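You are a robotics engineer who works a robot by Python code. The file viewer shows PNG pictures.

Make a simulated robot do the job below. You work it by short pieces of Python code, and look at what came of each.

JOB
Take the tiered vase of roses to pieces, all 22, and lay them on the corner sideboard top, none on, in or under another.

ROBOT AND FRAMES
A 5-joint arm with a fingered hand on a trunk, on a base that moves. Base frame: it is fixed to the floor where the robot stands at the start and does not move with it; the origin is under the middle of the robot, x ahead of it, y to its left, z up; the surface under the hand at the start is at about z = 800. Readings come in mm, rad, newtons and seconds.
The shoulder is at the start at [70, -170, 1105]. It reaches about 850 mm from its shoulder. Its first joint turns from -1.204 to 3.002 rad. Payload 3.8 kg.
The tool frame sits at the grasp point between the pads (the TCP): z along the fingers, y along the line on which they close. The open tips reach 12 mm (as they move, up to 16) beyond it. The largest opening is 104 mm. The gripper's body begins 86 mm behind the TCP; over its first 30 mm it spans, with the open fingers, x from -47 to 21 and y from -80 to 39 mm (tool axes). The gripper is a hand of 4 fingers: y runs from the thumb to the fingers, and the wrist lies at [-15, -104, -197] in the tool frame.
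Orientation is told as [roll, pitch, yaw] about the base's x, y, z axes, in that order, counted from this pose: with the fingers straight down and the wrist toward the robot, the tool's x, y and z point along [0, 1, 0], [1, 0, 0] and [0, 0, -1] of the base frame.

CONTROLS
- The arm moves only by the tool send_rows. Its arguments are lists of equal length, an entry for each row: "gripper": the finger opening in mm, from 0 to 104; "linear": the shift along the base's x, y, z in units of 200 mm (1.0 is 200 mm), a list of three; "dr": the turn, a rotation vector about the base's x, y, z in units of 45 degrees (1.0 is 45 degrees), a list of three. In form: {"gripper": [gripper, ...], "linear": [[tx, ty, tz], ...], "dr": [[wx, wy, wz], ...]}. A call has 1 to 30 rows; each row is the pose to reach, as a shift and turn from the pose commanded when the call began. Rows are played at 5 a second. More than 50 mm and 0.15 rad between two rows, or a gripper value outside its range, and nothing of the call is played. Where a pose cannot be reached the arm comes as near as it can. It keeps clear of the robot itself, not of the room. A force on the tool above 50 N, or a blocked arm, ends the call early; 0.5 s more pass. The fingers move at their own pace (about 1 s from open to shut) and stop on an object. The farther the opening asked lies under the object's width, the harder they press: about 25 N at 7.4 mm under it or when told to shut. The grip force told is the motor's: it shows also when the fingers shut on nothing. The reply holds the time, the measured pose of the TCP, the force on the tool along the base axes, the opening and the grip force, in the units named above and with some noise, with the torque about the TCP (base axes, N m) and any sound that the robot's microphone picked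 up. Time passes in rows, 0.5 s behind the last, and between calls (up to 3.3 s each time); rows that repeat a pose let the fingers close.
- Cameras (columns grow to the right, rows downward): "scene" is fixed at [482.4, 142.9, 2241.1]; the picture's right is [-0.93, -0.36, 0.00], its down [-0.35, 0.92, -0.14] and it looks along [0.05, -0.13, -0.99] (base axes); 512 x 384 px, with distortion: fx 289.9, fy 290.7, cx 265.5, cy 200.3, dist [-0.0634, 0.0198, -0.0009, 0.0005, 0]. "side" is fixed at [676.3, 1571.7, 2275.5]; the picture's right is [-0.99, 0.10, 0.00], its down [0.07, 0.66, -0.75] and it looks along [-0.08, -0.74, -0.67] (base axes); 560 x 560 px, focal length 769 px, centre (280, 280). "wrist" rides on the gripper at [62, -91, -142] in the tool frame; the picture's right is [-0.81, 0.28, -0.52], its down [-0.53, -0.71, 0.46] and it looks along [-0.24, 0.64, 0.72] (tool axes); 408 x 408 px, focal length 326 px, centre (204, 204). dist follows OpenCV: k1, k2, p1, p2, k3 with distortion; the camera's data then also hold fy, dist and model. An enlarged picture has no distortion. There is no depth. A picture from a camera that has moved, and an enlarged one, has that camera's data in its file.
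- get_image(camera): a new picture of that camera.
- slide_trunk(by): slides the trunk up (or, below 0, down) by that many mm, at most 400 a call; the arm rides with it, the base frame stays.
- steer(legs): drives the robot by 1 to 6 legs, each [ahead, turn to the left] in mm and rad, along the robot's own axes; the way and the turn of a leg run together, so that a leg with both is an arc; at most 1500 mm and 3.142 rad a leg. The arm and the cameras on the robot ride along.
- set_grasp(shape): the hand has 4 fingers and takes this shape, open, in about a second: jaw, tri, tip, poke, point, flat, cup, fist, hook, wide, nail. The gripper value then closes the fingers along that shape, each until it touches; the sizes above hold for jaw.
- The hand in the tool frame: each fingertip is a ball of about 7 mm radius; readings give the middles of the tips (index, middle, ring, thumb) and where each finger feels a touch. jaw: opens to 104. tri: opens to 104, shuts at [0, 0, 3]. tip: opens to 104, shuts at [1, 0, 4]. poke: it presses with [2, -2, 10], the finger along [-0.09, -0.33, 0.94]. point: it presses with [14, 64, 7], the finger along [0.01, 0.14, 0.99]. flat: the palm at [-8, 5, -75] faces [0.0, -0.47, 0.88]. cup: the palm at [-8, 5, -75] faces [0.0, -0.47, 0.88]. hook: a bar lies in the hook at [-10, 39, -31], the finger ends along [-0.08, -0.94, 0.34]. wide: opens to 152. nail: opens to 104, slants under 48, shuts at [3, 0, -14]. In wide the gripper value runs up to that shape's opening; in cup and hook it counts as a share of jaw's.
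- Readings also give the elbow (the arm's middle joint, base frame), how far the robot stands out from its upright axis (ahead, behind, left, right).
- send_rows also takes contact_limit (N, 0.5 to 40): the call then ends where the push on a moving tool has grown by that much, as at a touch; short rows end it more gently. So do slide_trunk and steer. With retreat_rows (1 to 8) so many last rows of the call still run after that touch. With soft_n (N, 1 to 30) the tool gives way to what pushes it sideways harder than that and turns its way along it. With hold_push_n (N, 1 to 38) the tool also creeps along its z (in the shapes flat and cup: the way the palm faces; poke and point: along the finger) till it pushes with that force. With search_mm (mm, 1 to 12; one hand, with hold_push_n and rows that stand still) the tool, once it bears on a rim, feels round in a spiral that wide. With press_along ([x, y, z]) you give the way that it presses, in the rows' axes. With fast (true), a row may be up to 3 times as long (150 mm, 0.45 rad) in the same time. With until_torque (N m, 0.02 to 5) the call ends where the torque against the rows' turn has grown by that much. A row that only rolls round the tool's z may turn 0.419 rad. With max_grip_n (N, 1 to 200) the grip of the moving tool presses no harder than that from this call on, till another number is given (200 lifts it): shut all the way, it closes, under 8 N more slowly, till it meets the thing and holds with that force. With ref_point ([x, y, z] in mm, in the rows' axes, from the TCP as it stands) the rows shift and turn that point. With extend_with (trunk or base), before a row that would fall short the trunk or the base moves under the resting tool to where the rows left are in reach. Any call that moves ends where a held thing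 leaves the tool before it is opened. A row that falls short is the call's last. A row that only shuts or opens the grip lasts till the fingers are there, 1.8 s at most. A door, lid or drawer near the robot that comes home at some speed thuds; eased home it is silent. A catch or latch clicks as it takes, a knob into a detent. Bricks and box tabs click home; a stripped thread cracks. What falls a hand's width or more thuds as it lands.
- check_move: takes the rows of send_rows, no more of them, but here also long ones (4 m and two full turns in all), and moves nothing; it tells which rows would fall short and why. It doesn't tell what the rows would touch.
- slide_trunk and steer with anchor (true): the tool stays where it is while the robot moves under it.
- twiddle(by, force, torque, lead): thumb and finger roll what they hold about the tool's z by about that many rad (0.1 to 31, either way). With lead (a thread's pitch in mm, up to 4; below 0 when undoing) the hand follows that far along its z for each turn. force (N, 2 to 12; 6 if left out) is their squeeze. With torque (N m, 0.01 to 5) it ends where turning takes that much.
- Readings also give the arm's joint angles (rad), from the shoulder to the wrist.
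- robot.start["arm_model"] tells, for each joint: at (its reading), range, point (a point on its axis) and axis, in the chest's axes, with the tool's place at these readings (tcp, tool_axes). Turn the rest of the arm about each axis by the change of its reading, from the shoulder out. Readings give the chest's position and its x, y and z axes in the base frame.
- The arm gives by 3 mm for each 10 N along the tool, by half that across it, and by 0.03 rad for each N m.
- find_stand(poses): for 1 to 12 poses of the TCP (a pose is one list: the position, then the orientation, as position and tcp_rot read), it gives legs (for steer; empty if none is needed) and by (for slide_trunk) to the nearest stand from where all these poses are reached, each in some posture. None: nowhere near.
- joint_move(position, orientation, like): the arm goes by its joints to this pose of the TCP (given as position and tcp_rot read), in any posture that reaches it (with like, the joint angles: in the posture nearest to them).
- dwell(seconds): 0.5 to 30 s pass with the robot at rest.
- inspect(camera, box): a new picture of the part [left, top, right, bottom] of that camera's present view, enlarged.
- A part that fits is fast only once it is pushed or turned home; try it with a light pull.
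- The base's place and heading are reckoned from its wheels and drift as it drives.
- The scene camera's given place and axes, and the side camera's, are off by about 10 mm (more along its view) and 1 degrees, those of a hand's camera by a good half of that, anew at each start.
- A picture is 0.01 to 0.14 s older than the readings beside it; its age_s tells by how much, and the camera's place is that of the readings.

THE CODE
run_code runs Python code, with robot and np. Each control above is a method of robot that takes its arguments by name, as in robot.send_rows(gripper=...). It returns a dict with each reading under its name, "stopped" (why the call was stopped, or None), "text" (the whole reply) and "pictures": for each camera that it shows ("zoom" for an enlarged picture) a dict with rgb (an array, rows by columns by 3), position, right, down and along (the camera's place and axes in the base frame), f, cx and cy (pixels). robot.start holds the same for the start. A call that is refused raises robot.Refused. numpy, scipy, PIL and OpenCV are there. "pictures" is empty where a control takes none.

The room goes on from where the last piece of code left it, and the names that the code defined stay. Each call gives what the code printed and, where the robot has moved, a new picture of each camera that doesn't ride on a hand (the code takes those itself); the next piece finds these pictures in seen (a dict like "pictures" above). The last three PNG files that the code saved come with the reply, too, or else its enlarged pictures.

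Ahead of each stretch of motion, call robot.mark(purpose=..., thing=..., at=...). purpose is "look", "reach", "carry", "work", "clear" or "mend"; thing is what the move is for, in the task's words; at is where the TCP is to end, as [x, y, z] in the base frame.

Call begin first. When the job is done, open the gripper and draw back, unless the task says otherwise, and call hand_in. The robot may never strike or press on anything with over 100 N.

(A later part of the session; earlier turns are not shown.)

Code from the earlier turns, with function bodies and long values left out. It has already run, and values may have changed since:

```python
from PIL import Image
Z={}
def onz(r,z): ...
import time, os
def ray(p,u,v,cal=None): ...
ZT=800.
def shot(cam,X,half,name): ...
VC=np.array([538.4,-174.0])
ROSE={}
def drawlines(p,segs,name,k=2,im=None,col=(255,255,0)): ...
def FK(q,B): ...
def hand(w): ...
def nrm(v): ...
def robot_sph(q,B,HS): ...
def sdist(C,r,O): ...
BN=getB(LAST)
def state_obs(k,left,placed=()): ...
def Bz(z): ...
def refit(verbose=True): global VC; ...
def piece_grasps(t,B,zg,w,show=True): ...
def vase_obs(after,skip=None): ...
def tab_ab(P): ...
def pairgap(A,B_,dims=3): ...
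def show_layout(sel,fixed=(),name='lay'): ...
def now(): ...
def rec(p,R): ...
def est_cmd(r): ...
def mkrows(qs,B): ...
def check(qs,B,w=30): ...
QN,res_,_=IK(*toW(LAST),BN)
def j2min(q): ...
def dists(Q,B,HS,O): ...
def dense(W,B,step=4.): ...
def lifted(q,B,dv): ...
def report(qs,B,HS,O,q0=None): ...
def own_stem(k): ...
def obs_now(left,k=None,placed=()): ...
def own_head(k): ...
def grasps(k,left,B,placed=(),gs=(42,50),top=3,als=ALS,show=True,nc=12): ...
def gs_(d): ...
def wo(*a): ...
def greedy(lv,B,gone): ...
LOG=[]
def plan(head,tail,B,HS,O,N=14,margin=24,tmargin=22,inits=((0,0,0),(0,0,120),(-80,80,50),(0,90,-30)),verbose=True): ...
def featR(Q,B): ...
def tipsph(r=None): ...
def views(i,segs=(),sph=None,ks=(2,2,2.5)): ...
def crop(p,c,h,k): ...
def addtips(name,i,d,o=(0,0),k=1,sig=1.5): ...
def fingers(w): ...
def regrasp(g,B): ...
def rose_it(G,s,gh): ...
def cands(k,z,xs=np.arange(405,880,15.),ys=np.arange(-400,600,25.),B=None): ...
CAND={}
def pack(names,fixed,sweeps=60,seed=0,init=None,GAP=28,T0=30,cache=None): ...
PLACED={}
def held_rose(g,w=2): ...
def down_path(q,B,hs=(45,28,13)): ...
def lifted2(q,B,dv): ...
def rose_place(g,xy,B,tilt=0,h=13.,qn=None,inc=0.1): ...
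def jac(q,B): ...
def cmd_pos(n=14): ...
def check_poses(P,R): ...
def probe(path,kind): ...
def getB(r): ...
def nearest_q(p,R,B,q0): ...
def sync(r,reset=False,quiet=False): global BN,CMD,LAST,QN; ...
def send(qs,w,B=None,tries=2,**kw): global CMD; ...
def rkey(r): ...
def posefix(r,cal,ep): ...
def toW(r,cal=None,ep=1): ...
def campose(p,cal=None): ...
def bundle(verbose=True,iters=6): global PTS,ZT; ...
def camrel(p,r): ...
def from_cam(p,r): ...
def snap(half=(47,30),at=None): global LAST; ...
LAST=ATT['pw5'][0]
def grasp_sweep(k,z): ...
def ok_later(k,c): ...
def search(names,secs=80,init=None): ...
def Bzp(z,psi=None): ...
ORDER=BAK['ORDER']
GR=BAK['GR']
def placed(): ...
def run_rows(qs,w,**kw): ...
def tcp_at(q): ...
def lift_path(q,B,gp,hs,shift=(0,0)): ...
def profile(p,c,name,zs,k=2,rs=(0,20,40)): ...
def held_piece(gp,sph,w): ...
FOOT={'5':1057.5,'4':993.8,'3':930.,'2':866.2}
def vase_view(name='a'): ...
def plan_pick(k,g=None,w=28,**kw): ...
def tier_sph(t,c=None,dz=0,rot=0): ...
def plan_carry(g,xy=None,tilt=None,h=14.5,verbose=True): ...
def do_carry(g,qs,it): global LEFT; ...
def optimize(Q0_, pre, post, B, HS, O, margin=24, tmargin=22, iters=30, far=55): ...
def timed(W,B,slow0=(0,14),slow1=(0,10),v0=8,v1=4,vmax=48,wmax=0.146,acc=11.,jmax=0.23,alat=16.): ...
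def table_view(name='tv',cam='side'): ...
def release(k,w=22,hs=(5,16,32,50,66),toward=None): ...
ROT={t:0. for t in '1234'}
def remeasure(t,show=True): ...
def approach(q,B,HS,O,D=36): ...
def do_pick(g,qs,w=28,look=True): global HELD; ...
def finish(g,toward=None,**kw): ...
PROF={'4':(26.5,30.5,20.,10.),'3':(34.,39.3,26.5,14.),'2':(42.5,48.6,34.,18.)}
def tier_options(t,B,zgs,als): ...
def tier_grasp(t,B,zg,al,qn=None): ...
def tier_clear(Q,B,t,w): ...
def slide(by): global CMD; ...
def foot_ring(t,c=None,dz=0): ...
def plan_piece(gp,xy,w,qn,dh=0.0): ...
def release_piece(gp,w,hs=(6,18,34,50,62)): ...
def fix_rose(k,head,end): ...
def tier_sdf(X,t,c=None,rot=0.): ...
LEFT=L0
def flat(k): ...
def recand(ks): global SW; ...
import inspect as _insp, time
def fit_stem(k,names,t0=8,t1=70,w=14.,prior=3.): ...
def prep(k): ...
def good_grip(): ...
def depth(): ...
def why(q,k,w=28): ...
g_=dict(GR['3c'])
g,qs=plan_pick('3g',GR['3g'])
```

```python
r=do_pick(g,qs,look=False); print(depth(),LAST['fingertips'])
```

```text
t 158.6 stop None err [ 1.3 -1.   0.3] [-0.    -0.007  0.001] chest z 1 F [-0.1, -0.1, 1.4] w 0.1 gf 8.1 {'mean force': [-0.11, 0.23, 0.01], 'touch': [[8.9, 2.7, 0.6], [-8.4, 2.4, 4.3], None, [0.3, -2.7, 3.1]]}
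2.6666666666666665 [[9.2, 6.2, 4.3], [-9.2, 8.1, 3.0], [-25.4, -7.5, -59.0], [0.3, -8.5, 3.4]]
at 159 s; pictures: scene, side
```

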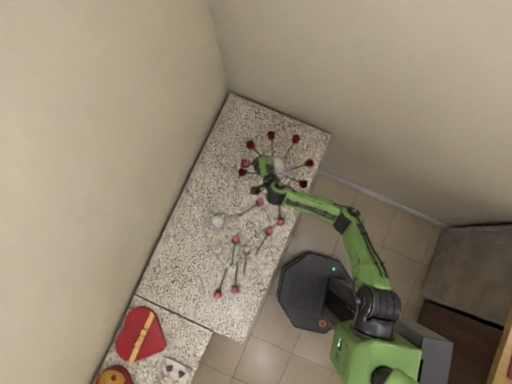

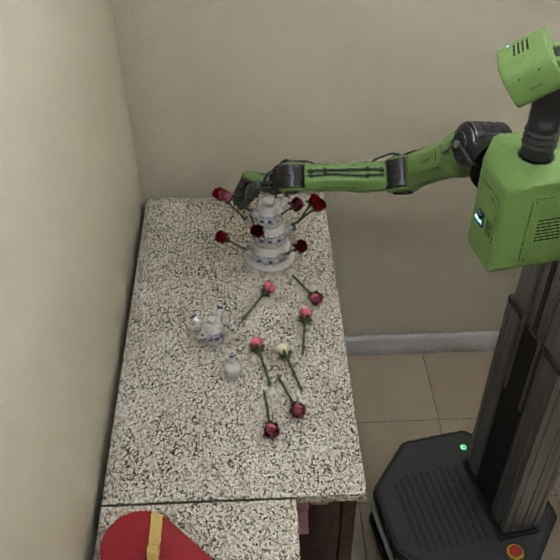

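```python
r=finish(g,toward=VC); table_view()
```

```text
plan cost 8945 clear 9.7
rows 24 clear by row [-12, -12, -3, 16, 34, 53, 52, 53, 61, 77, 99, 87, 70, 50, 45, 38, 29, 29, 35, 31, 29, 28, 28, 29] table -0.2
pull err 0.9 dz -0.0 low 3.7 at [693. 340.] az 127 gap 28 open hand 3.7 25.6 J2max 0.8
t 164.0 stop None err [-0.1 -0.2 -0.3] [-0.001  0.003  0.002] chest z 1 F [1.0, 0.4, 0.6] w 0.1 gf 8.1 {'touch': [[7.5, 3.1, 0.6], [-7.8, 2.9, 5.9], None, [-0.3, -1.9, 3.1]]}
release [0. 0.] [25. 27. 32. 37. 39.] [ 9. 12. 23. 34. 46.]
t 166.7 stop None err [ 0.6  1.2 -1. ] [-0.002  0.     0.001] chest z 1 F [0.3, 0.2, -0.9] w 19.3 gf 0.1 {}
at 167 s; pictures: scene, side, tv.png
```

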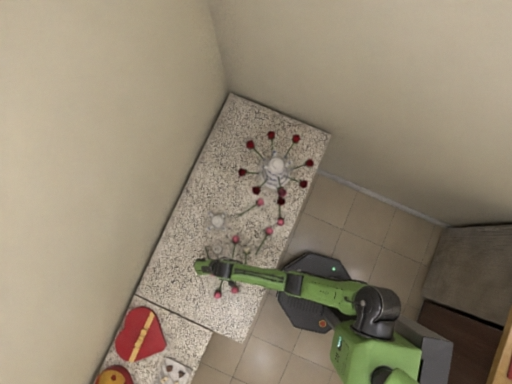

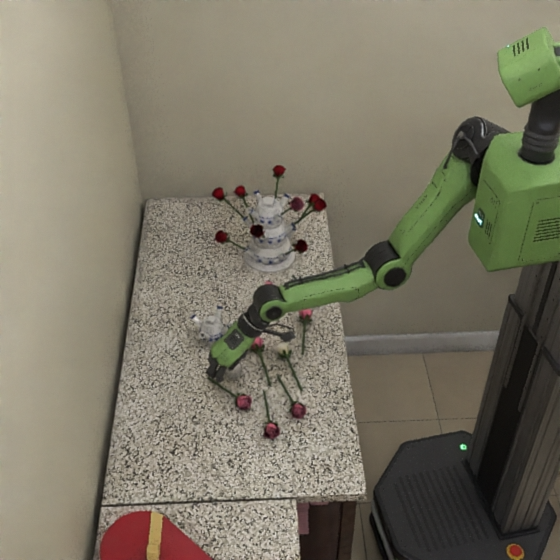

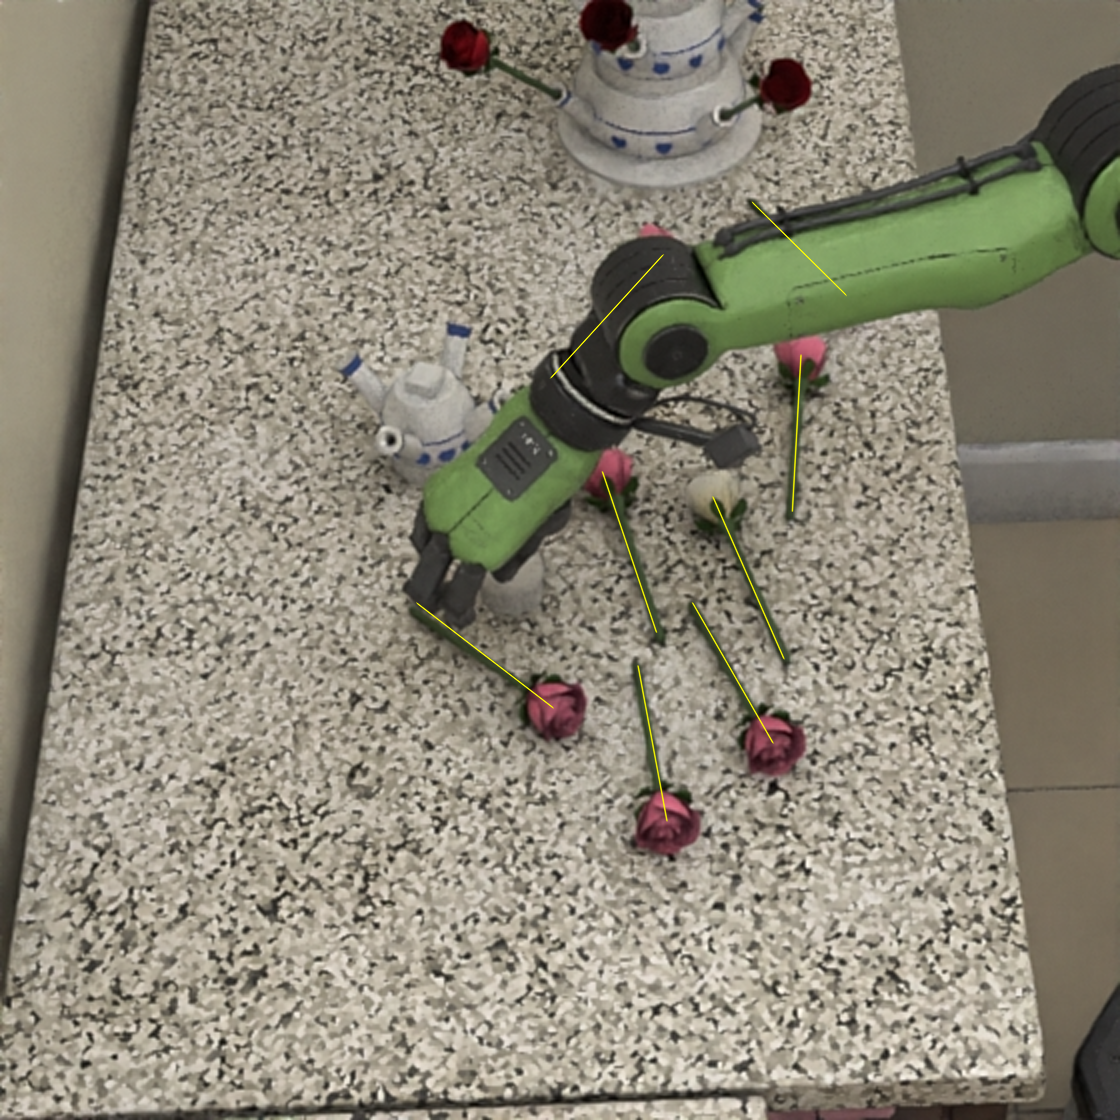

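```python
def rmzoom():
    import glob
    for f in glob.glob('*_zoom.png'): os.remove(f)
remeasure('3',False); prep('3e'); g,qs=plan_pick('3e',GR['3e']); why(qs[-1],'3e'); print(len(qs), np.degrees(g['al']), g['sg'], g['g'], g['q']); vase_view()
```

```text
tier 3 turn -0.21 shift [-0.  -0.1] {'3e': (17, np.float64(0.1))}
bias [1.5 0.4 0.3] along z 0.8 tool z [ 0.46  0.73 -0.52]
approach -15.0 [14. 20. 27.]
plan cost 15608 clear 26.6
rows 23 clear by row [29, 26, 31, 57, 95, 112, 122, 98, 74, 57, 45, 41, 42, 45, 53, 48, 38, 29, 28, 27, 19, 13, 11] table 72.7
{'others': 24.6, 'own head': 11.4, 'own stem': 11.4}
23 5.0 1 50 [-0.328  1.067  0.978  1.017  1.757]
at 167 s; pictures: a.png
```

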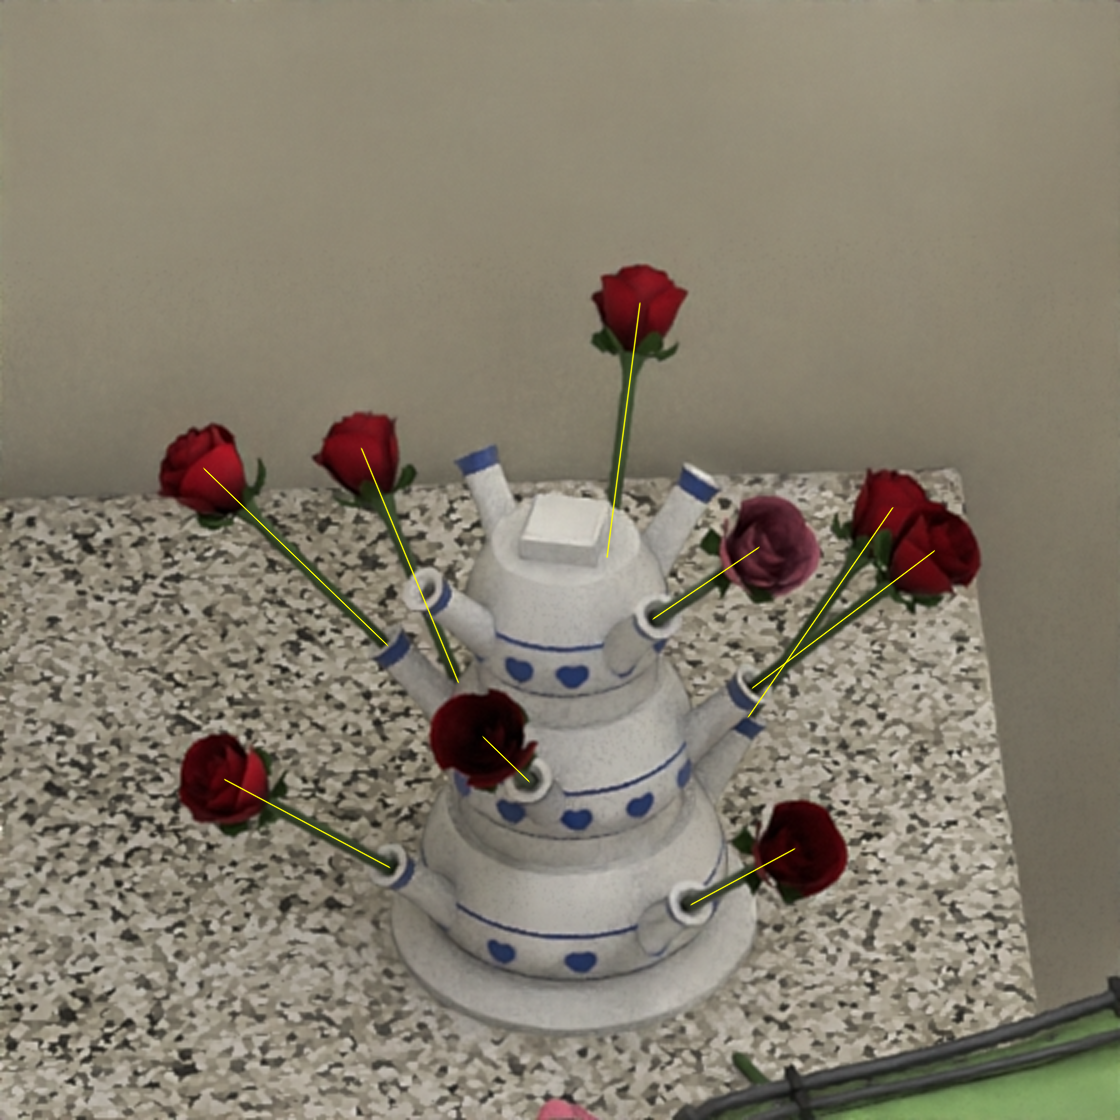

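```python
z_=FK(g['q'],BN)[1][:,2]; ROSE['3e']['p']=ROSE['3e']['p']-1.0*z_
g,qs=plan_pick('3e',GR['3e']); assert len(qs)<29
r=do_pick(g,qs,look=False); print(depth(),LAST['fingertips'])
```

```text
approach -15.0 [14. 20. 27.]
plan cost 142485 clear -20.3
rows 29 clear by row [37, 38, 42, 45, 44, 44, 47, 51, 50, 40, 38, 45, 18, -16, -20, -16, -18, -5, 25, 46, 64, 63, 58, 54, 41, 29, 19, 13, 11] table 59.5
Traceback (most recent call last):
  File "code98", line 2, in <module>
    g,qs=plan_pick('3e',GR['3e']); assert len(qs)<29
                                          ^^^^^^^^^^
AssertionError
at 167 s; pictures: none, as the robot has not moved
```

```python
INITS=((0,0,0),(0,0,120),(-80,80,50),(0,90,-30),(0,0,60),(-100,0,60),(-60,-40,120),(40,40,160),(-120,60,-20),(60,100,60))
plan.__defaults__=(14,24,22,INITS,True)
def plan_pick(k,g=None,w=28,**kw):
    g=grasps(k,LEFT,BN,placed(),top=3,**kw)[0] if g is None else regrasp(g,BN)
    O=np.r_[obs_now(LEFT,k,placed()),own_head(k),own_stem(k)]; HS=hand(w)
    A=approach(g['q'],BN,HS,O,D=36)
    W=plan([QN],A,BN,HS,O,N=16); qs=timed(W,BN,v0=16,slow1=(22,13),v1=4); report(qs,BN,HS,O,QN)
    d,t_,w_=dists(dense(np.r_[[QN],qs[:-4]],BN,6.)[0],BN,HS,O); g['ok']=min(d.min(),w_.min(),t_.min())>11 and len(qs)<29
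    g['B']=BN.copy(); g['q0']=QN.copy(); print('ok',g['ok']); return g,qs
_do_pick=do_pick
def do_pick(g,qs,w=28,look=False):
    assert g['ok'] and np.allclose(g['q0'],QN)
    r=_do_pick(g,qs,w,look); print('depth',depth(),LAST['fingertips']); return r
g,qs=plan_pick('3e',GR['3e']); print(FK(qs,BN)[0].round()); print(qs.round(2))
```

```text
approach -15.0 [14. 20. 27.]
plan cost 15616 clear 26.3
rows 23 clear by row [31, 28, 33, 58, 95, 115, 126, 102, 77, 58, 44, 37, 36, 39, 46, 41, 33, 26, 26, 28, 19, 13, 11] table 72.8
ok True
[[ 693.  329.  895.]
 [ 690.  307.  914.]
 [ 685.  278.  940.]
 [ 677.  242.  969.]
 [ 669.  206.  997.]
 [ 660.  170. 1024.]
 [ 651.  133. 1049.]
 [ 644.  101. 1069.]
 [ 639.   73. 1086.]
 [ 636.   46. 1099.]
 [ 632.   19. 1107.]
 [ 628.   -9. 1109.]
 [ 620.  -31. 1106.]
 [ 608.  -50. 1099.]
 [ 592.  -70. 1092.]
 [ 570.  -89. 1084.]
 [ 541. -108. 1074.]
 [ 511. -122. 1064.]
 [ 490. -126. 1054.]
 [ 480. -119. 1045.]
 [ 485. -106. 1040.]
 [ 489.  -95. 1036.]
 [ 493.  -87. 1033.]]
[[ 0.49 -0.07  1.1  -0.84 -0.6 ]
 [ 0.43 -0.04  1.25 -0.85 -0.54]
 [ 0.35  0.01  1.41 -0.84 -0.45]
 [ 0.27  0.08  1.57 -0.81 -0.32]
 [ 0.19  0.17  1.69 -0.76 -0.17]
 [ 0.13  0.29  1.78 -0.71  0.02]
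 [ 0.06  0.43  1.84 -0.64  0.24]
 [ 0.01  0.58  1.87 -0.57  0.47]
 [-0.05  0.73  1.87 -0.49  0.69]
 [-0.1   0.88  1.84 -0.39  0.91]
 [-0.16  1.03  1.77 -0.25  1.13]
 [-0.21  1.14  1.66 -0.05  1.33]
 [-0.24  1.19  1.54  0.14  1.44]
 [-0.26  1.2   1.42  0.32  1.52]
 [-0.27  1.2   1.3   0.49  1.58]
 [-0.28  1.19  1.18  0.67  1.64]
 [-0.29  1.17  1.04  0.86  1.7 ]
 [-0.3   1.15  0.93  1.01  1.75]
 [-0.3   1.12  0.86  1.11  1.78]
 [-0.31  1.1   0.85  1.13  1.79]
 [-0.32  1.09  0.9   1.09  1.78]
 [-0.33  1.08  0.95  1.05  1.77]
 [-0.33  1.07  0.98  1.02  1.76]]
at 167 s; pictures: none, as the robot has not moved
```

```python
r=do_pick(g,qs)
```

```text
t 173.3 stop None err [-1.   0.5  1.8] [ 0.002 -0.001  0.   ] chest z 1 F [-0.1, 0.0, 0.4] w 0.0 gf 7.8 {'mean force': [0.13, -0.07, 0.38], 'touch': [[8.9, 1.4, 3.8], [-9.1, 3.4, 5.6], None, [0.3, -3.0, 5.0]]}
depth 4.8 [[9.3, 7.3, 5.2], [-9.0, 7.8, 4.0], [-25.4, -6.4, -59.7], [0.1, -8.7, 3.7]]
at 173 s; pictures: scene, side
```

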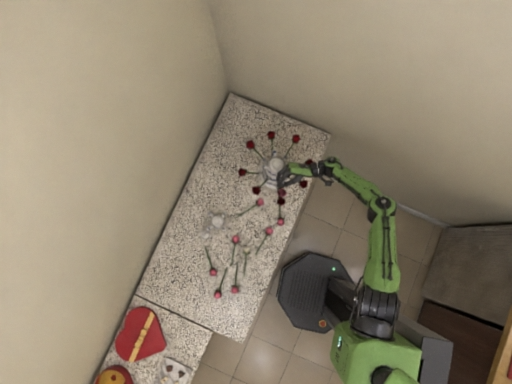

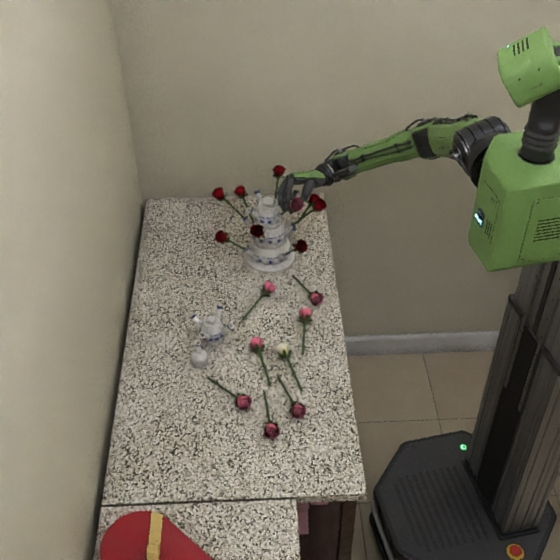

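```python
shot('side',[720,230,830],47,'x1'); shot('scene',[720,230,830],32,'x2'); table_view()
for n in ('x1','x2'): Image.fromarray(Z[n]['rgb']).resize((Z[n]['rgb'].shape[1]*2,Z[n]['rgb'].shape[0]*2),Image.LANCZOS).save(n+'.png')
print(PLACED['5'].round()); print(LAST['text'])
```

```text
[[675. 275. 818.  22.]
 [675. 275. 804.  20.]
 [675. 275. 842.   8.]
 [675. 275. 850.   9.]
 [675. 275. 858.  10.]
 [675. 275. 866.  10.]]
time: 173.3
position: [499.8, -84.9, 1034.6]
tcp_rot: [0.935, -0.53, -0.211]
force: [-0.1, 0.0, 0.4]
mean force: [0.13, -0.07, 0.38]
torque: [0.0, 0.05, 0.01]
gripper_width: 0.0
gripper_force: 7.8
shape: tri
fingertips: [[9.3, 7.3, 5.2], [-9.0, 7.8, 4.0], [-25.4, -6.4, -59.7], [0.1, -8.7, 3.7]]
touch: [[8.9, 1.4, 3.8], [-9.1, 3.4, 5.6], -, [0.3, -3.0, 5.0]]
joint angles: [-0.328, 1.066, 0.0, 0.972, 0.0, 1.023, 1.754]
elbow: [126.7, -79.5, 1224.9]
joints allow a turn about the tool's z of: [0.0, 0.0]
trunk travel left (down, up): [-843.0, 97.0]
robot x, y, heading: [31.8, 380.1, 0.118]
stands out: [442.0, 272.0, 309.0, 688.0]
chest position: [29.5, 377.9, 1390.4]
chest axes: [[0.9928, 0.1194, 0.0001], [-0.1194, 0.9928, 0.0002], [-0.0001, -0.0002, 1.0]]
at 173 s; pictures: tv.png, x1.png, x2.png
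```

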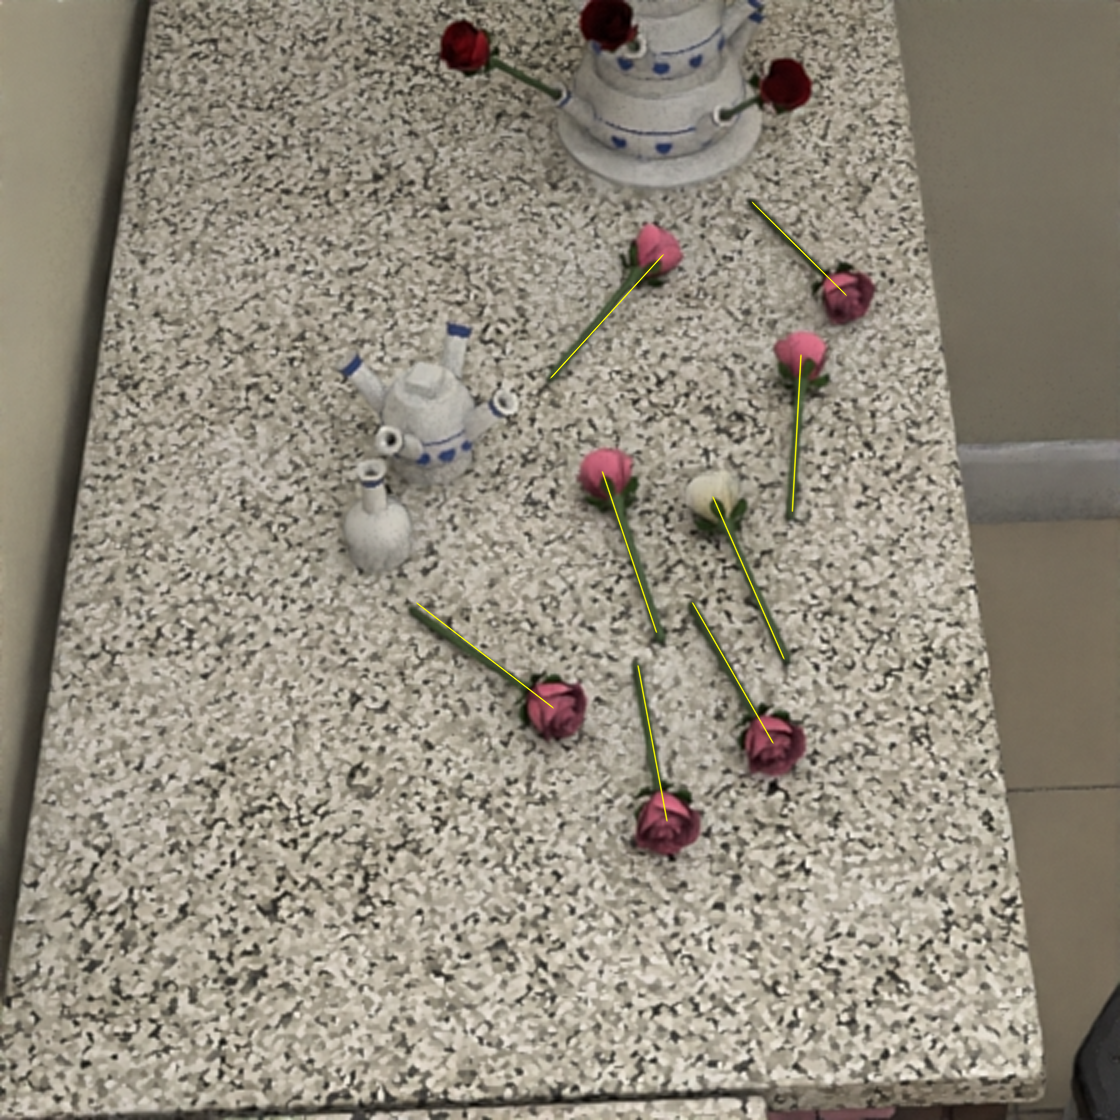

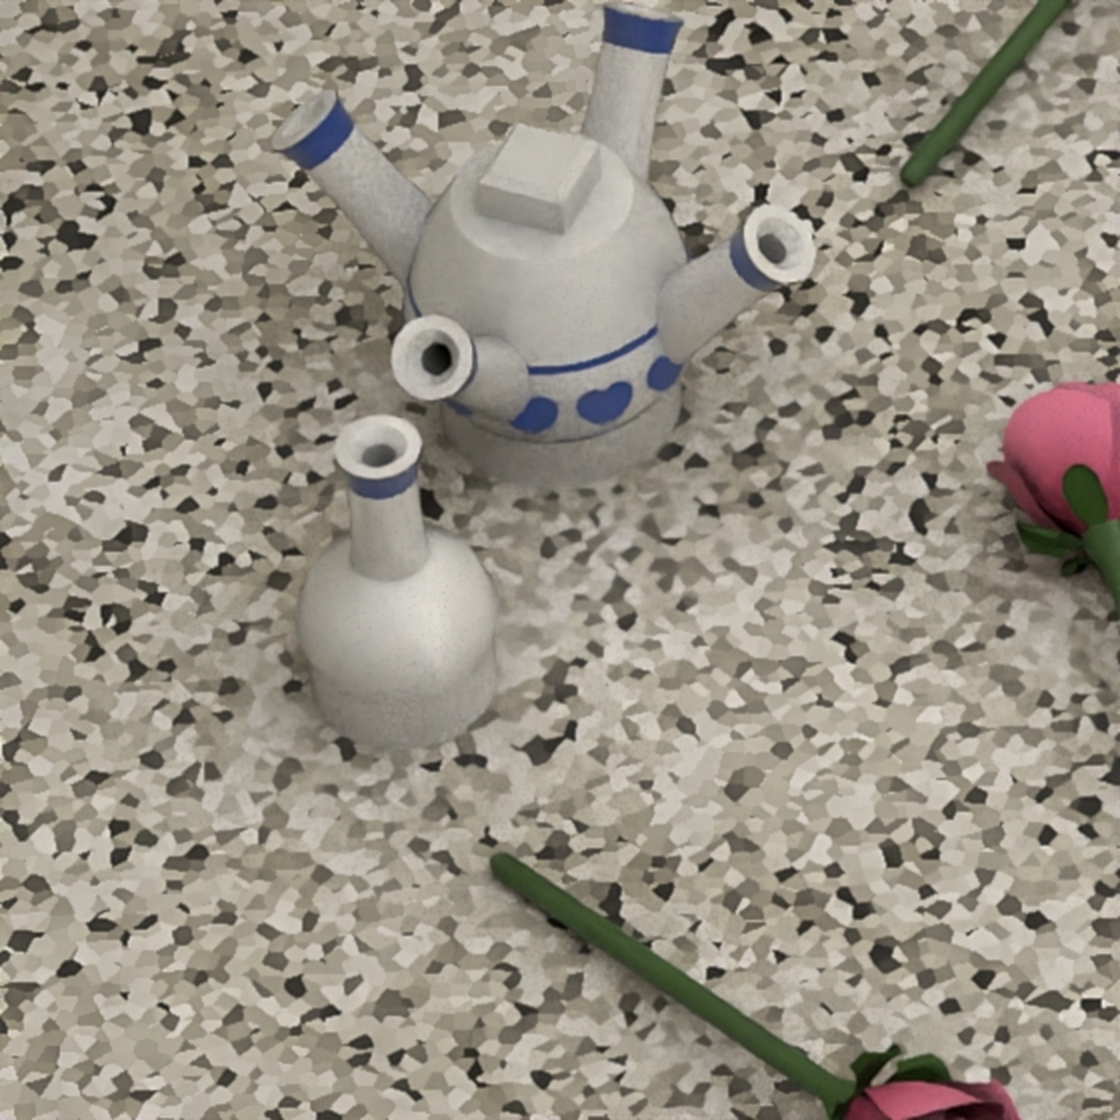

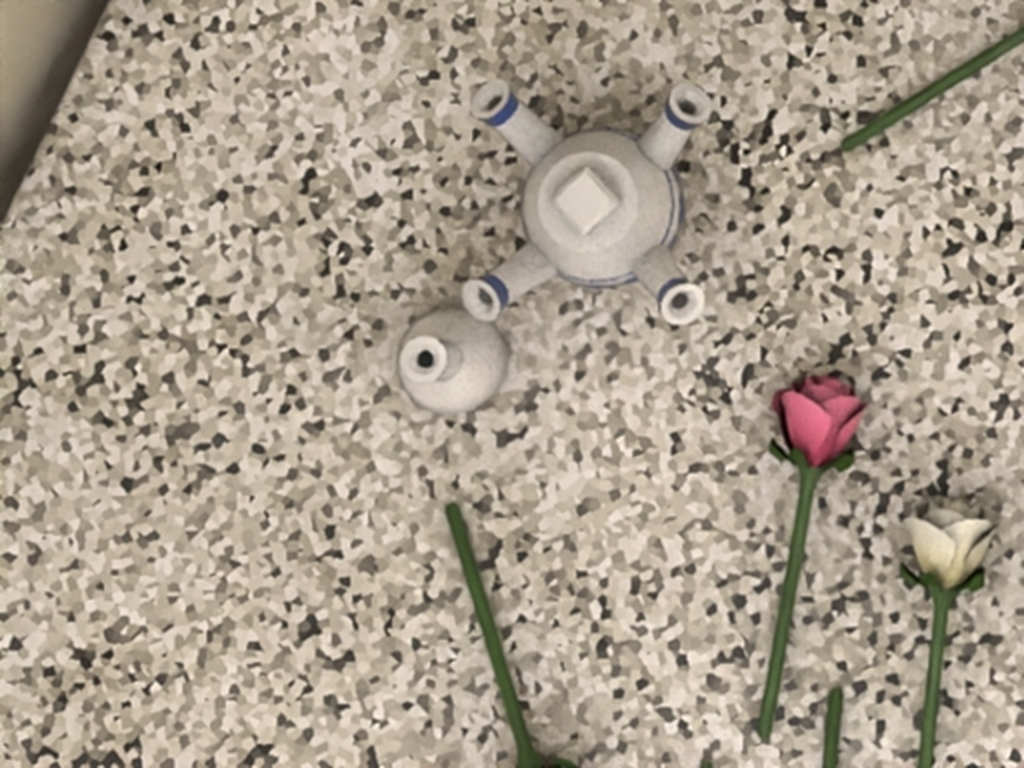

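```python
np.set_printoptions(linewidth=200)
Q=np.r_[[g['q0']],qs[:8]]; Dn=np.concatenate([np.linspace(a,b,3)[:-1] for a,b in zip(Q[:-1],Q[1:])]); C,rr=robot_sph(Dn,BN,hand(28)); d=sdist(C,rr,PLACED['5'])
for j in range(len(Dn)):
    i_=d[j].argmin(); print(j/2,FK(Dn[j],BN)[0].round(),d[j].min().round(),i_,C[j,i_].round(),rr[i_],'lowest',(C[j,:,2]-rr).min().round())
print(FK(g['q0'],BN)[1].round(2)); print(LOG[-2]['text'])
c5=onz(ray(Z['x2'],425/2,358/2),ZT+74); print(c5, tri2 if 'tri2' in globals() else None)
```

```text
0.0 [693. 341. 883.] 37.0 68 [676. 327. 880.] 7.0 lowest 869.0
0.5 [693. 335. 889.] 33.0 68 [676. 322. 885.] 7.0 lowest 876.0
1.0 [693. 329. 895.] 31.0 68 [675. 316. 891.] 7.0 lowest 882.0
1.5 [692. 318. 904.] 28.0 68 [674. 305. 899.] 7.0 lowest 892.0
2.0 [690. 307. 914.] 30.0 68 [672. 295. 909.] 7.0 lowest 902.0
2.5 [688. 292. 926.] 37.0 68 [670. 281. 920.] 7.0 lowest 913.0
3.0 [685. 278. 940.] 50.0 68 [667. 267. 932.] 7.0 lowest 925.0
3.5 [682. 259. 953.] 67.0 68 [664. 250. 945.] 7.0 lowest 938.0
4.0 [677. 242. 969.] 86.0 68 [659. 234. 959.] 7.0 lowest 952.0
4.5 [674. 223. 982.] 105.0 68 [656. 216. 971.] 7.0 lowest 964.0
5.0 [669. 206. 997.] 125.0 68 [651. 200. 985.] 7.0 lowest 978.0
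5.5 [ 665.  186. 1010.] 146.0 68 [647. 181. 997.] 7.0 lowest 990.0
6.0 [ 660.  170. 1024.] 167.0 68 [ 643.  165. 1010.] 7.0 lowest 1003.0
6.5 [ 656.  150. 1036.] 188.0 68 [ 639.  146. 1021.] 7.0 lowest 1014.0
7.0 [ 651.  133. 1049.] 208.0 68 [ 636.  130. 1034.] 7.0 lowest 1027.0
7.5 [ 648.  116. 1059.] 226.0 68 [ 633.  114. 1043.] 7.0 lowest 1036.0
[[-0.58  0.79  0.2 ]
 [ 0.75  0.61 -0.26]
 [-0.33  0.   -0.95]]
time: 166.7
position: [703.9, 343.6, 881.7]
tcp_rot: [-0.333, 0.0, 0.655]
force: [0.3, 0.2, -0.9]
torque: [0.0, 0.02, 0.01]
gripper_width: 19.3
gripper_force: 0.1
shape: tri
fingertips: [[9.2, 18.1, 5.4], [-8.9, 17.5, 4.8], [-24.5, -7.6, -55.9], [0.4, -18.1, 4.1]]
joint angles: [0.538, -0.084, 0.0, 0.991, 0.0, -0.819, -0.63]
elbow: [312.3, 267.9, 1114.4]
joints allow a turn about the tool's z of: [0.0, 0.0]
trunk travel left (down, up): [-843.0, 97.0]
robot x, y, heading: [31.8, 380.1, 0.118]
stands out: [718.0, 272.0, 309.0, 309.0]
chest position: [29.7, 378.0, 1390.4]
chest axes: [[0.9928, 0.1195, -0.0001], [-0.1195, 0.9928, 0.0001], [0.0001, -0.0001, 1.0]]
[755.853 229.546 873.632] None
at 173 s; pictures: none, as the robot has not moved
```

```python
o1,d1=ray(Z['x1'],378/2,451/2); o2,d2=ray(Z['x2'],425/2,358/2)
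def tri_(rays):
    A=sum(np.eye(3)-np.outer(d,d) for o,d in rays); b=sum((np.eye(3)-np.outer(d,d))@o for o,d in rays); x=np.linalg.solve(A,b); return x,[np.linalg.norm(np.cross(x-o,d)).round(1) for o,d in rays]
n5,e=tri_([(o1,nrm(d1)),(o2,nrm(d2))]); print('neck',n5,e)
sp,e=tri_([(o,nrm(d)) for o,d in (ray(Z['x1'],433/2,357/2),ray(Z['x2'],483/2,297/2))]); print('spout',sp,e,np.linalg.norm((sp-n5)[:2]))
pg,e=tri_([(o,nrm(d)) for o,d in (ray(Z['x1'],540/2,168/2),ray(Z['x2'],585/2,198/2))]); print('peg',pg,e)
PLACED['5'][:,:2]=n5[:2]
r=finish(g,toward=VC); table_view()
```

```text
neck [756.515 229.725 870.619] [np.float64(0.0), np.float64(0.0)]
spout [744.477 199.712 866.786] [np.float64(0.0), np.float64(0.0)] 32.337202177171854
peg [719.746 149.251 871.045] [np.float64(0.3), np.float64(0.3)]
plan cost 9588 clear 9.5
rows 25 clear by row [-12, -12, -12, -7, 1, 9, 21, 37, 35, 38, 44, 51, 63, 79, 95, 92, 91, 85, 70, 59, 49, 40, 32, 27, 21] table 1.0
pull err 1.5 dz 2.0 low 5.1 at [465. 340.] az 110 gap 31 open hand 5.1 14.7 J2max 1.29
t 178.7 stop None err [-0.1  1.2 -0.2] [-0.002  0.002  0.003] chest z 1 F [0.9, -0.5, 0.4] w 0.0 gf 8.2 {'touch': [[8.7, 1.1, 3.8], [-9.5, 2.8, 5.1], None, [0.5, -3.4, 3.9]]}
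release [-0.  -0.6] [18. 26. 38. 54. 68.] [ 8. 10. 19. 37. 53.]
t 181.8 stop None err [-1.3 -0.3  0.2] [-0.002  0.003 -0.003] chest z 1 F [-1.0, 1.3, 0.7] w 22.8 gf 0.0 {}
at 182 s; pictures: scene, side, tv.png
```

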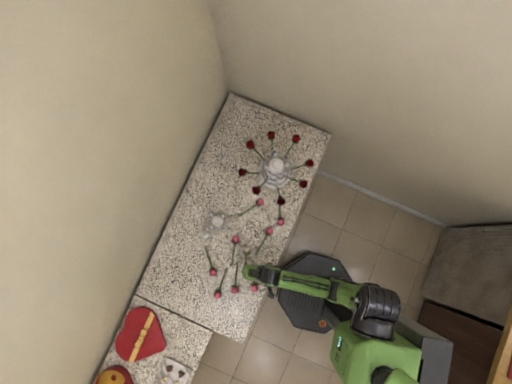

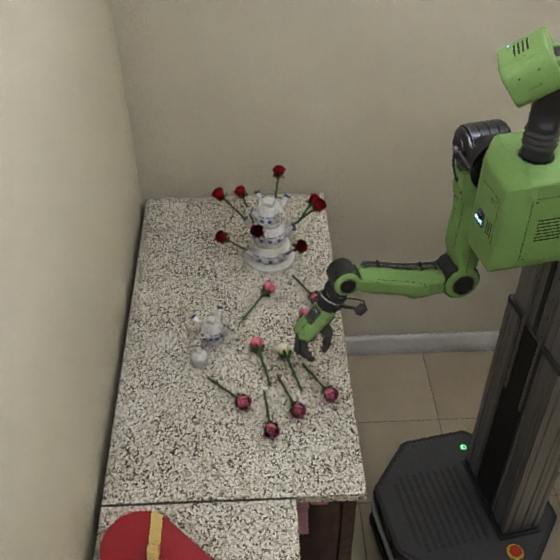

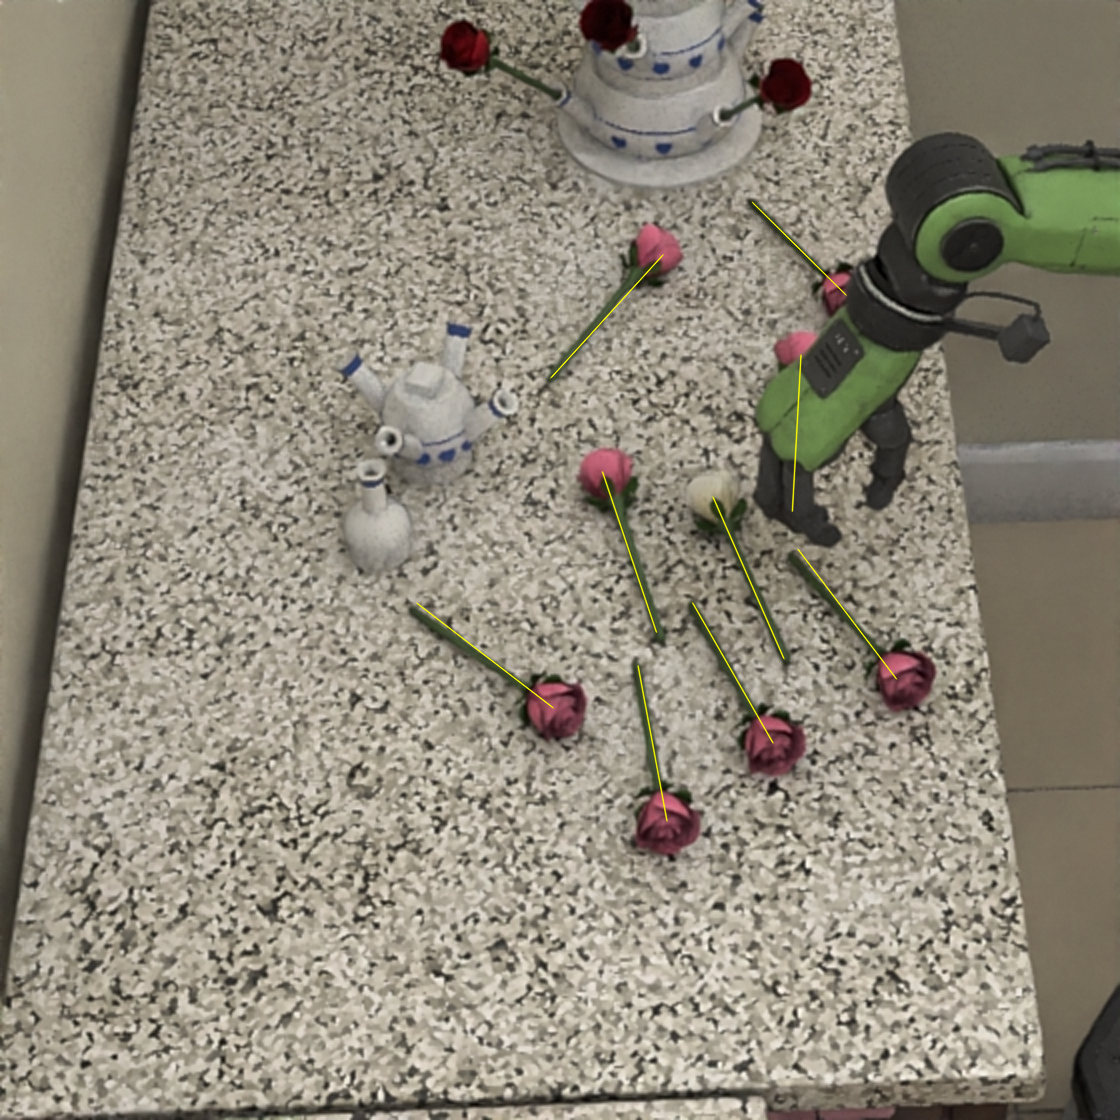

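```python
fix_rose('3e',(904,680),(794,556)); fix_rose('3g',(555,709),(413,606)); fix_rose('3c',(657,251),(550,379))
print(ORDER, PROF, FOOT, ROT)
```

```text
3e [-5. -2. -4.] [ 2.  0. -6.]
3g [-1. -1. -3.] [ 3. -2. -5.]
3c [ 4. -5.  0.] [ 1.  1. -0.]
[('top', 1430), ('5', 1430), ('4b', 1430), ('4h', 1430), ('4d', 1430), ('4f', 1430), ('4', 1390), ('3a', 1390), ('3c', 1390), ('3g', 1390), ('3e', 1390), ('3', 1290), ('2b', 1290), ('2h', 1290), ('2d', 1290), ('2f', 1290), ('2', 1210), ('1a', 1210), ('1c', 1210), ('1g', 1210), ('1e', 1210)] {'4': (26.5, 30.5, 20.0, 10.0), '3': (34.0, 39.3, 26.5, 15.0), '2': (42.5, 48.6, 34.0, 20.0)} {'5': 1057.5, '4': 993.8, '3': 930.0, '2': 866.2} {'1': 0.0, '2': 0.0, '3': np.float64(0.0013165996161620085), '4': np.float64(1.4100152677924502)}
at 182 s; pictures: none, as the robot has not moved
```

```python
t0=time.time(); recand(LEFT); SEL=search(LEFT,45); show_layout(SEL,placed()); print({k:(CAND[k][SEL[k]]['G'][:2].round().tolist(),round(np.degrees(CAND[k][SEL[k]].get('T',0)))) for k in LEFT},time.time()-t0)
tier_options('3',BN,(36,40,44),(75,80,85,90,95))
```

```text
{'3': 7, '2b': 91, '2h': 100, '2d': 88, '2f': 110, '2': 31, '1a': 237, '1c': 254, '1g': 257, '1e': 303}
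[60, 57, 38, 57, 39, 38, 37, 57, 68, 72, 58, 72, 38, 37, 67, 58, 69, 37, 65, 59, 35, 35, 58, 40, 40, 65, 65, 39, 57, 56, 76, 56, 40, 85, 72, 57, 74, 56, 56, 72, 73, 38, 38, 65, 69, 56, 68, 68, 39, 61, 37, 65, 72, 37, 84, 52, 76, 69, 71, 39, 74, 39, 61, 36, 36, 56, 58, 73, 70, 77, 39, 72, 68, 73, 71, 37, 35] 35.359087353955616
{'2d': 28, '1a': 26, '2f': 27, '2h': 27, '3': 20, '2': 39, '1e': 37, '1c': 37, '2b': 34, '1g': 37}
{'3': ([705.0, 500.0], 0), '2b': ([645.0, 0.0], -10), '2h': ([789.0, 340.0], -18), '2d': ([537.0, 80.0], 0), '2f': ([429.0, 200.0], -10), '2': ([765.0, -40.0], 0), '1a': ([825.0, 180.0], -10), '1c': ([513.0, -360.0], -10), '1g': ([489.0, -300.0], 0), '1e': ([669.0, -240.0], -10)} 59.4667751789093
3 1389 zg 36 al 75.0 yaw -117.0 body/peg/spout [-1 11  0  0 11  2] others 27.0 [ 0.33  0.74  1.22 -1.64  1.98]
3 1389 zg 36 al 80.0 yaw -115.0 body/peg/spout [-1  9  4  0  9  6] others 26.0 [ 0.39  0.73  1.15 -1.66  1.87]
3 1389 zg 36 al 85.0 yaw -111.0 body/peg/spout [-1  6  6  0  6  6] others 26.0 [ 0.43  0.73  1.1  -1.66  1.73]
3 1389 zg 36 al 90.0 yaw -103.0 body/peg/spout [-1  3  6  0  3  7] others 25.0 [ 0.44  0.73  1.07 -1.63  1.56]
3 1389 zg 36 al 95.0 yaw -93.0 body/peg/spout [-1 -2 -2  1 -2  0] others 25.0 [ 0.44  0.73  1.08 -1.6   1.37]
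3 1389 zg 40 al 75.0 yaw -118.0 body/peg/spout [ 1 11  0  3 11  2] others 30.0 [ 0.34  0.74  1.22 -1.66  1.98]
3 1389 zg 40 al 80.0 yaw -116.0 body/peg/spout [1 9 4 3 9 6] others 30.0 [ 0.39  0.73  1.15 -1.67  1.87]
3 1389 zg 40 al 85.0 yaw -111.0 body/peg/spout [1 7 7 3 7 9] others 29.0 [ 0.43  0.73  1.1  -1.67  1.73]
3 1389 zg 40 al 90.0 yaw -104.0 body/peg/spout [1 4 7 4 4 9] others 28.0 [ 0.45  0.73  1.08 -1.65  1.57]
3 1389 zg 40 al 95.0 yaw -94.0 body/peg/spout [ 1 -1 -1  4 -1  1] others 29.0 [ 0.45  0.74  1.08 -1.61  1.37]
3 1389 zg 44 al 75.0 yaw -119.0 body/peg/spout [ 2 11  1  5 11  2] others 34.0 [ 0.34  0.74  1.22 -1.67  1.99]
3 1389 zg 44 al 80.0 yaw -117.0 body/peg/spout [2 9 3 5 9 6] others 33.0 [ 0.4   0.73  1.16 -1.69  1.88]
3 1389 zg 44 al 85.0 yaw -112.0 body/peg/spout [ 2  8  7  6  8 11] others 33.0 [ 0.44  0.73  1.11 -1.69  1.74]
3 1389 zg 44 al 90.0 yaw -105.0 body/peg/spout [ 2  5  8  7  5 12] others 32.0 [ 0.46  0.73  1.08 -1.67  1.57]
3 1389 zg 44 al 95.0 yaw -94.0 body/peg/spout [2 2 1 8 2 3] others 33.0 [ 0.45  0.74  1.09 -1.63  1.38]
at 182 s; pictures: lay.png
```

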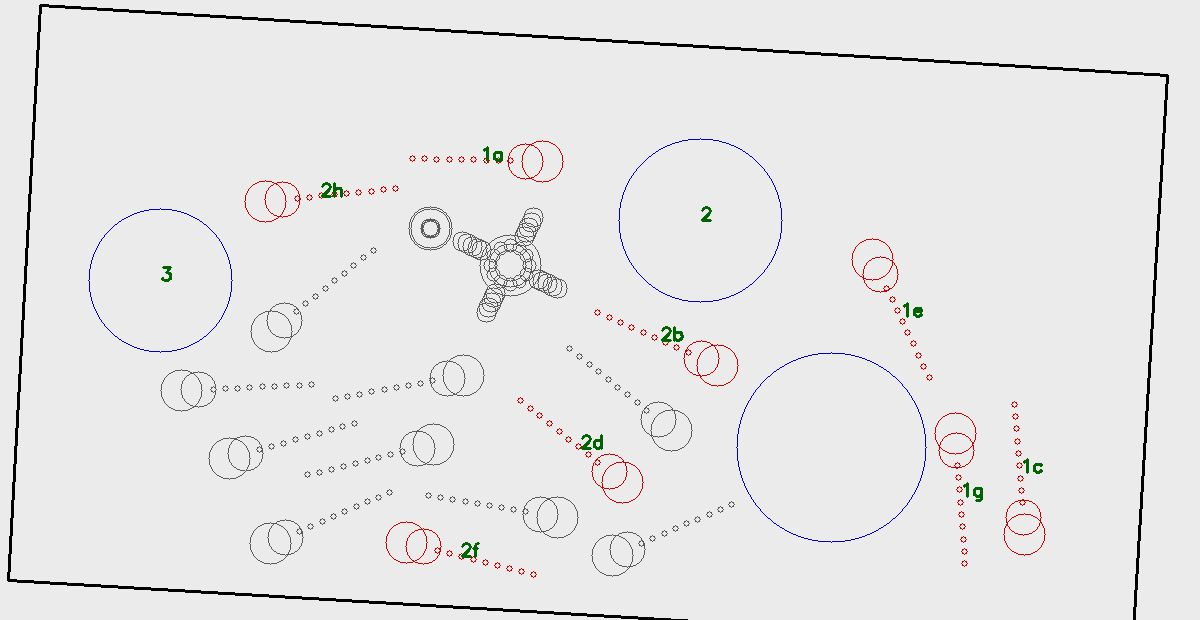

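```python
print([ (r_['time'],r_['position'],r_['force'],r_['gripper_force']) for r_ in LOG if r_['time'] in (115.9,120.5)])
shot('side',[*VC,950],47,'x1'); shot('scene',[*VC,950],32,'x2')
def ring(c,r,z,n=48): a=np.linspace(0,2*np.pi,n+1); return np.c_[c[0]+r*np.cos(a),c[1]+r*np.sin(a),0*a+z]
def tier_r(t,z):
    rs=np.arange(10,60,0.1); X=np.c_[VC[0]+rs,VC[1]+0*rs,FOOT[t]+z+0*rs]; return rs[np.argmin(np.abs(tier_sdf(X,t)[0]))]
for t in '432': print(t,[(z,round(tier_r(t,z),1)) for z in range(20,62,4)])
segs=[]
for z in (0,14,30,40,50,63.8):
    P=ring(VC,tier_r('3',min(z,63)),FOOT['3']+z); segs+=[[a,b] for a,b in zip(P[:-1:2],P[1::2])]
drawlines(Z['x1'],segs,'a',2); drawlines(Z['x2'],segs,'b',2)
```

```text
[(115.9, [548.6, -169.7, 1036.0], [-0.7, -0.8, 0.7], 12.2), (120.5, [730.7, 153.3, 843.8], [1.1, -1.4, 1.6], 11.9)]
4 [(20, np.float64(29.6)), (24, np.float64(30.2)), (28, np.float64(30.3)), (32, np.float64(29.9)), (36, np.float64(29.6)), (40, np.float64(28.8)), (44, np.float64(28.1)), (48, np.float64(27.3)), (52, np.float64(25.9)), (56, np.float64(24.5)), (60, np.float64(22.3))]
3 [(20, np.float64(38.4)), (24, np.float64(39.0)), (28, np.float64(39.1)), (32, np.float64(38.7)), (36, np.float64(38.4)), (40, np.float64(37.4)), (44, np.float64(36.4)), (48, np.float64(35.3)), (52, np.float64(33.7)), (56, np.float64(32.0)), (60, np.float64(29.3))]
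2 [(20, np.float64(47.7)), (24, np.float64(48.3)), (28, np.float64(48.4)), (32, np.float64(48.0)), (36, np.float64(47.7)), (40, np.float64(46.5)), (44, np.float64(45.3)), (48, np.float64(44.1)), (52, np.float64(42.2)), (56, np.float64(40.3)), (60, np.float64(37.2))]
at 182 s; pictures: a.png, b.png
```

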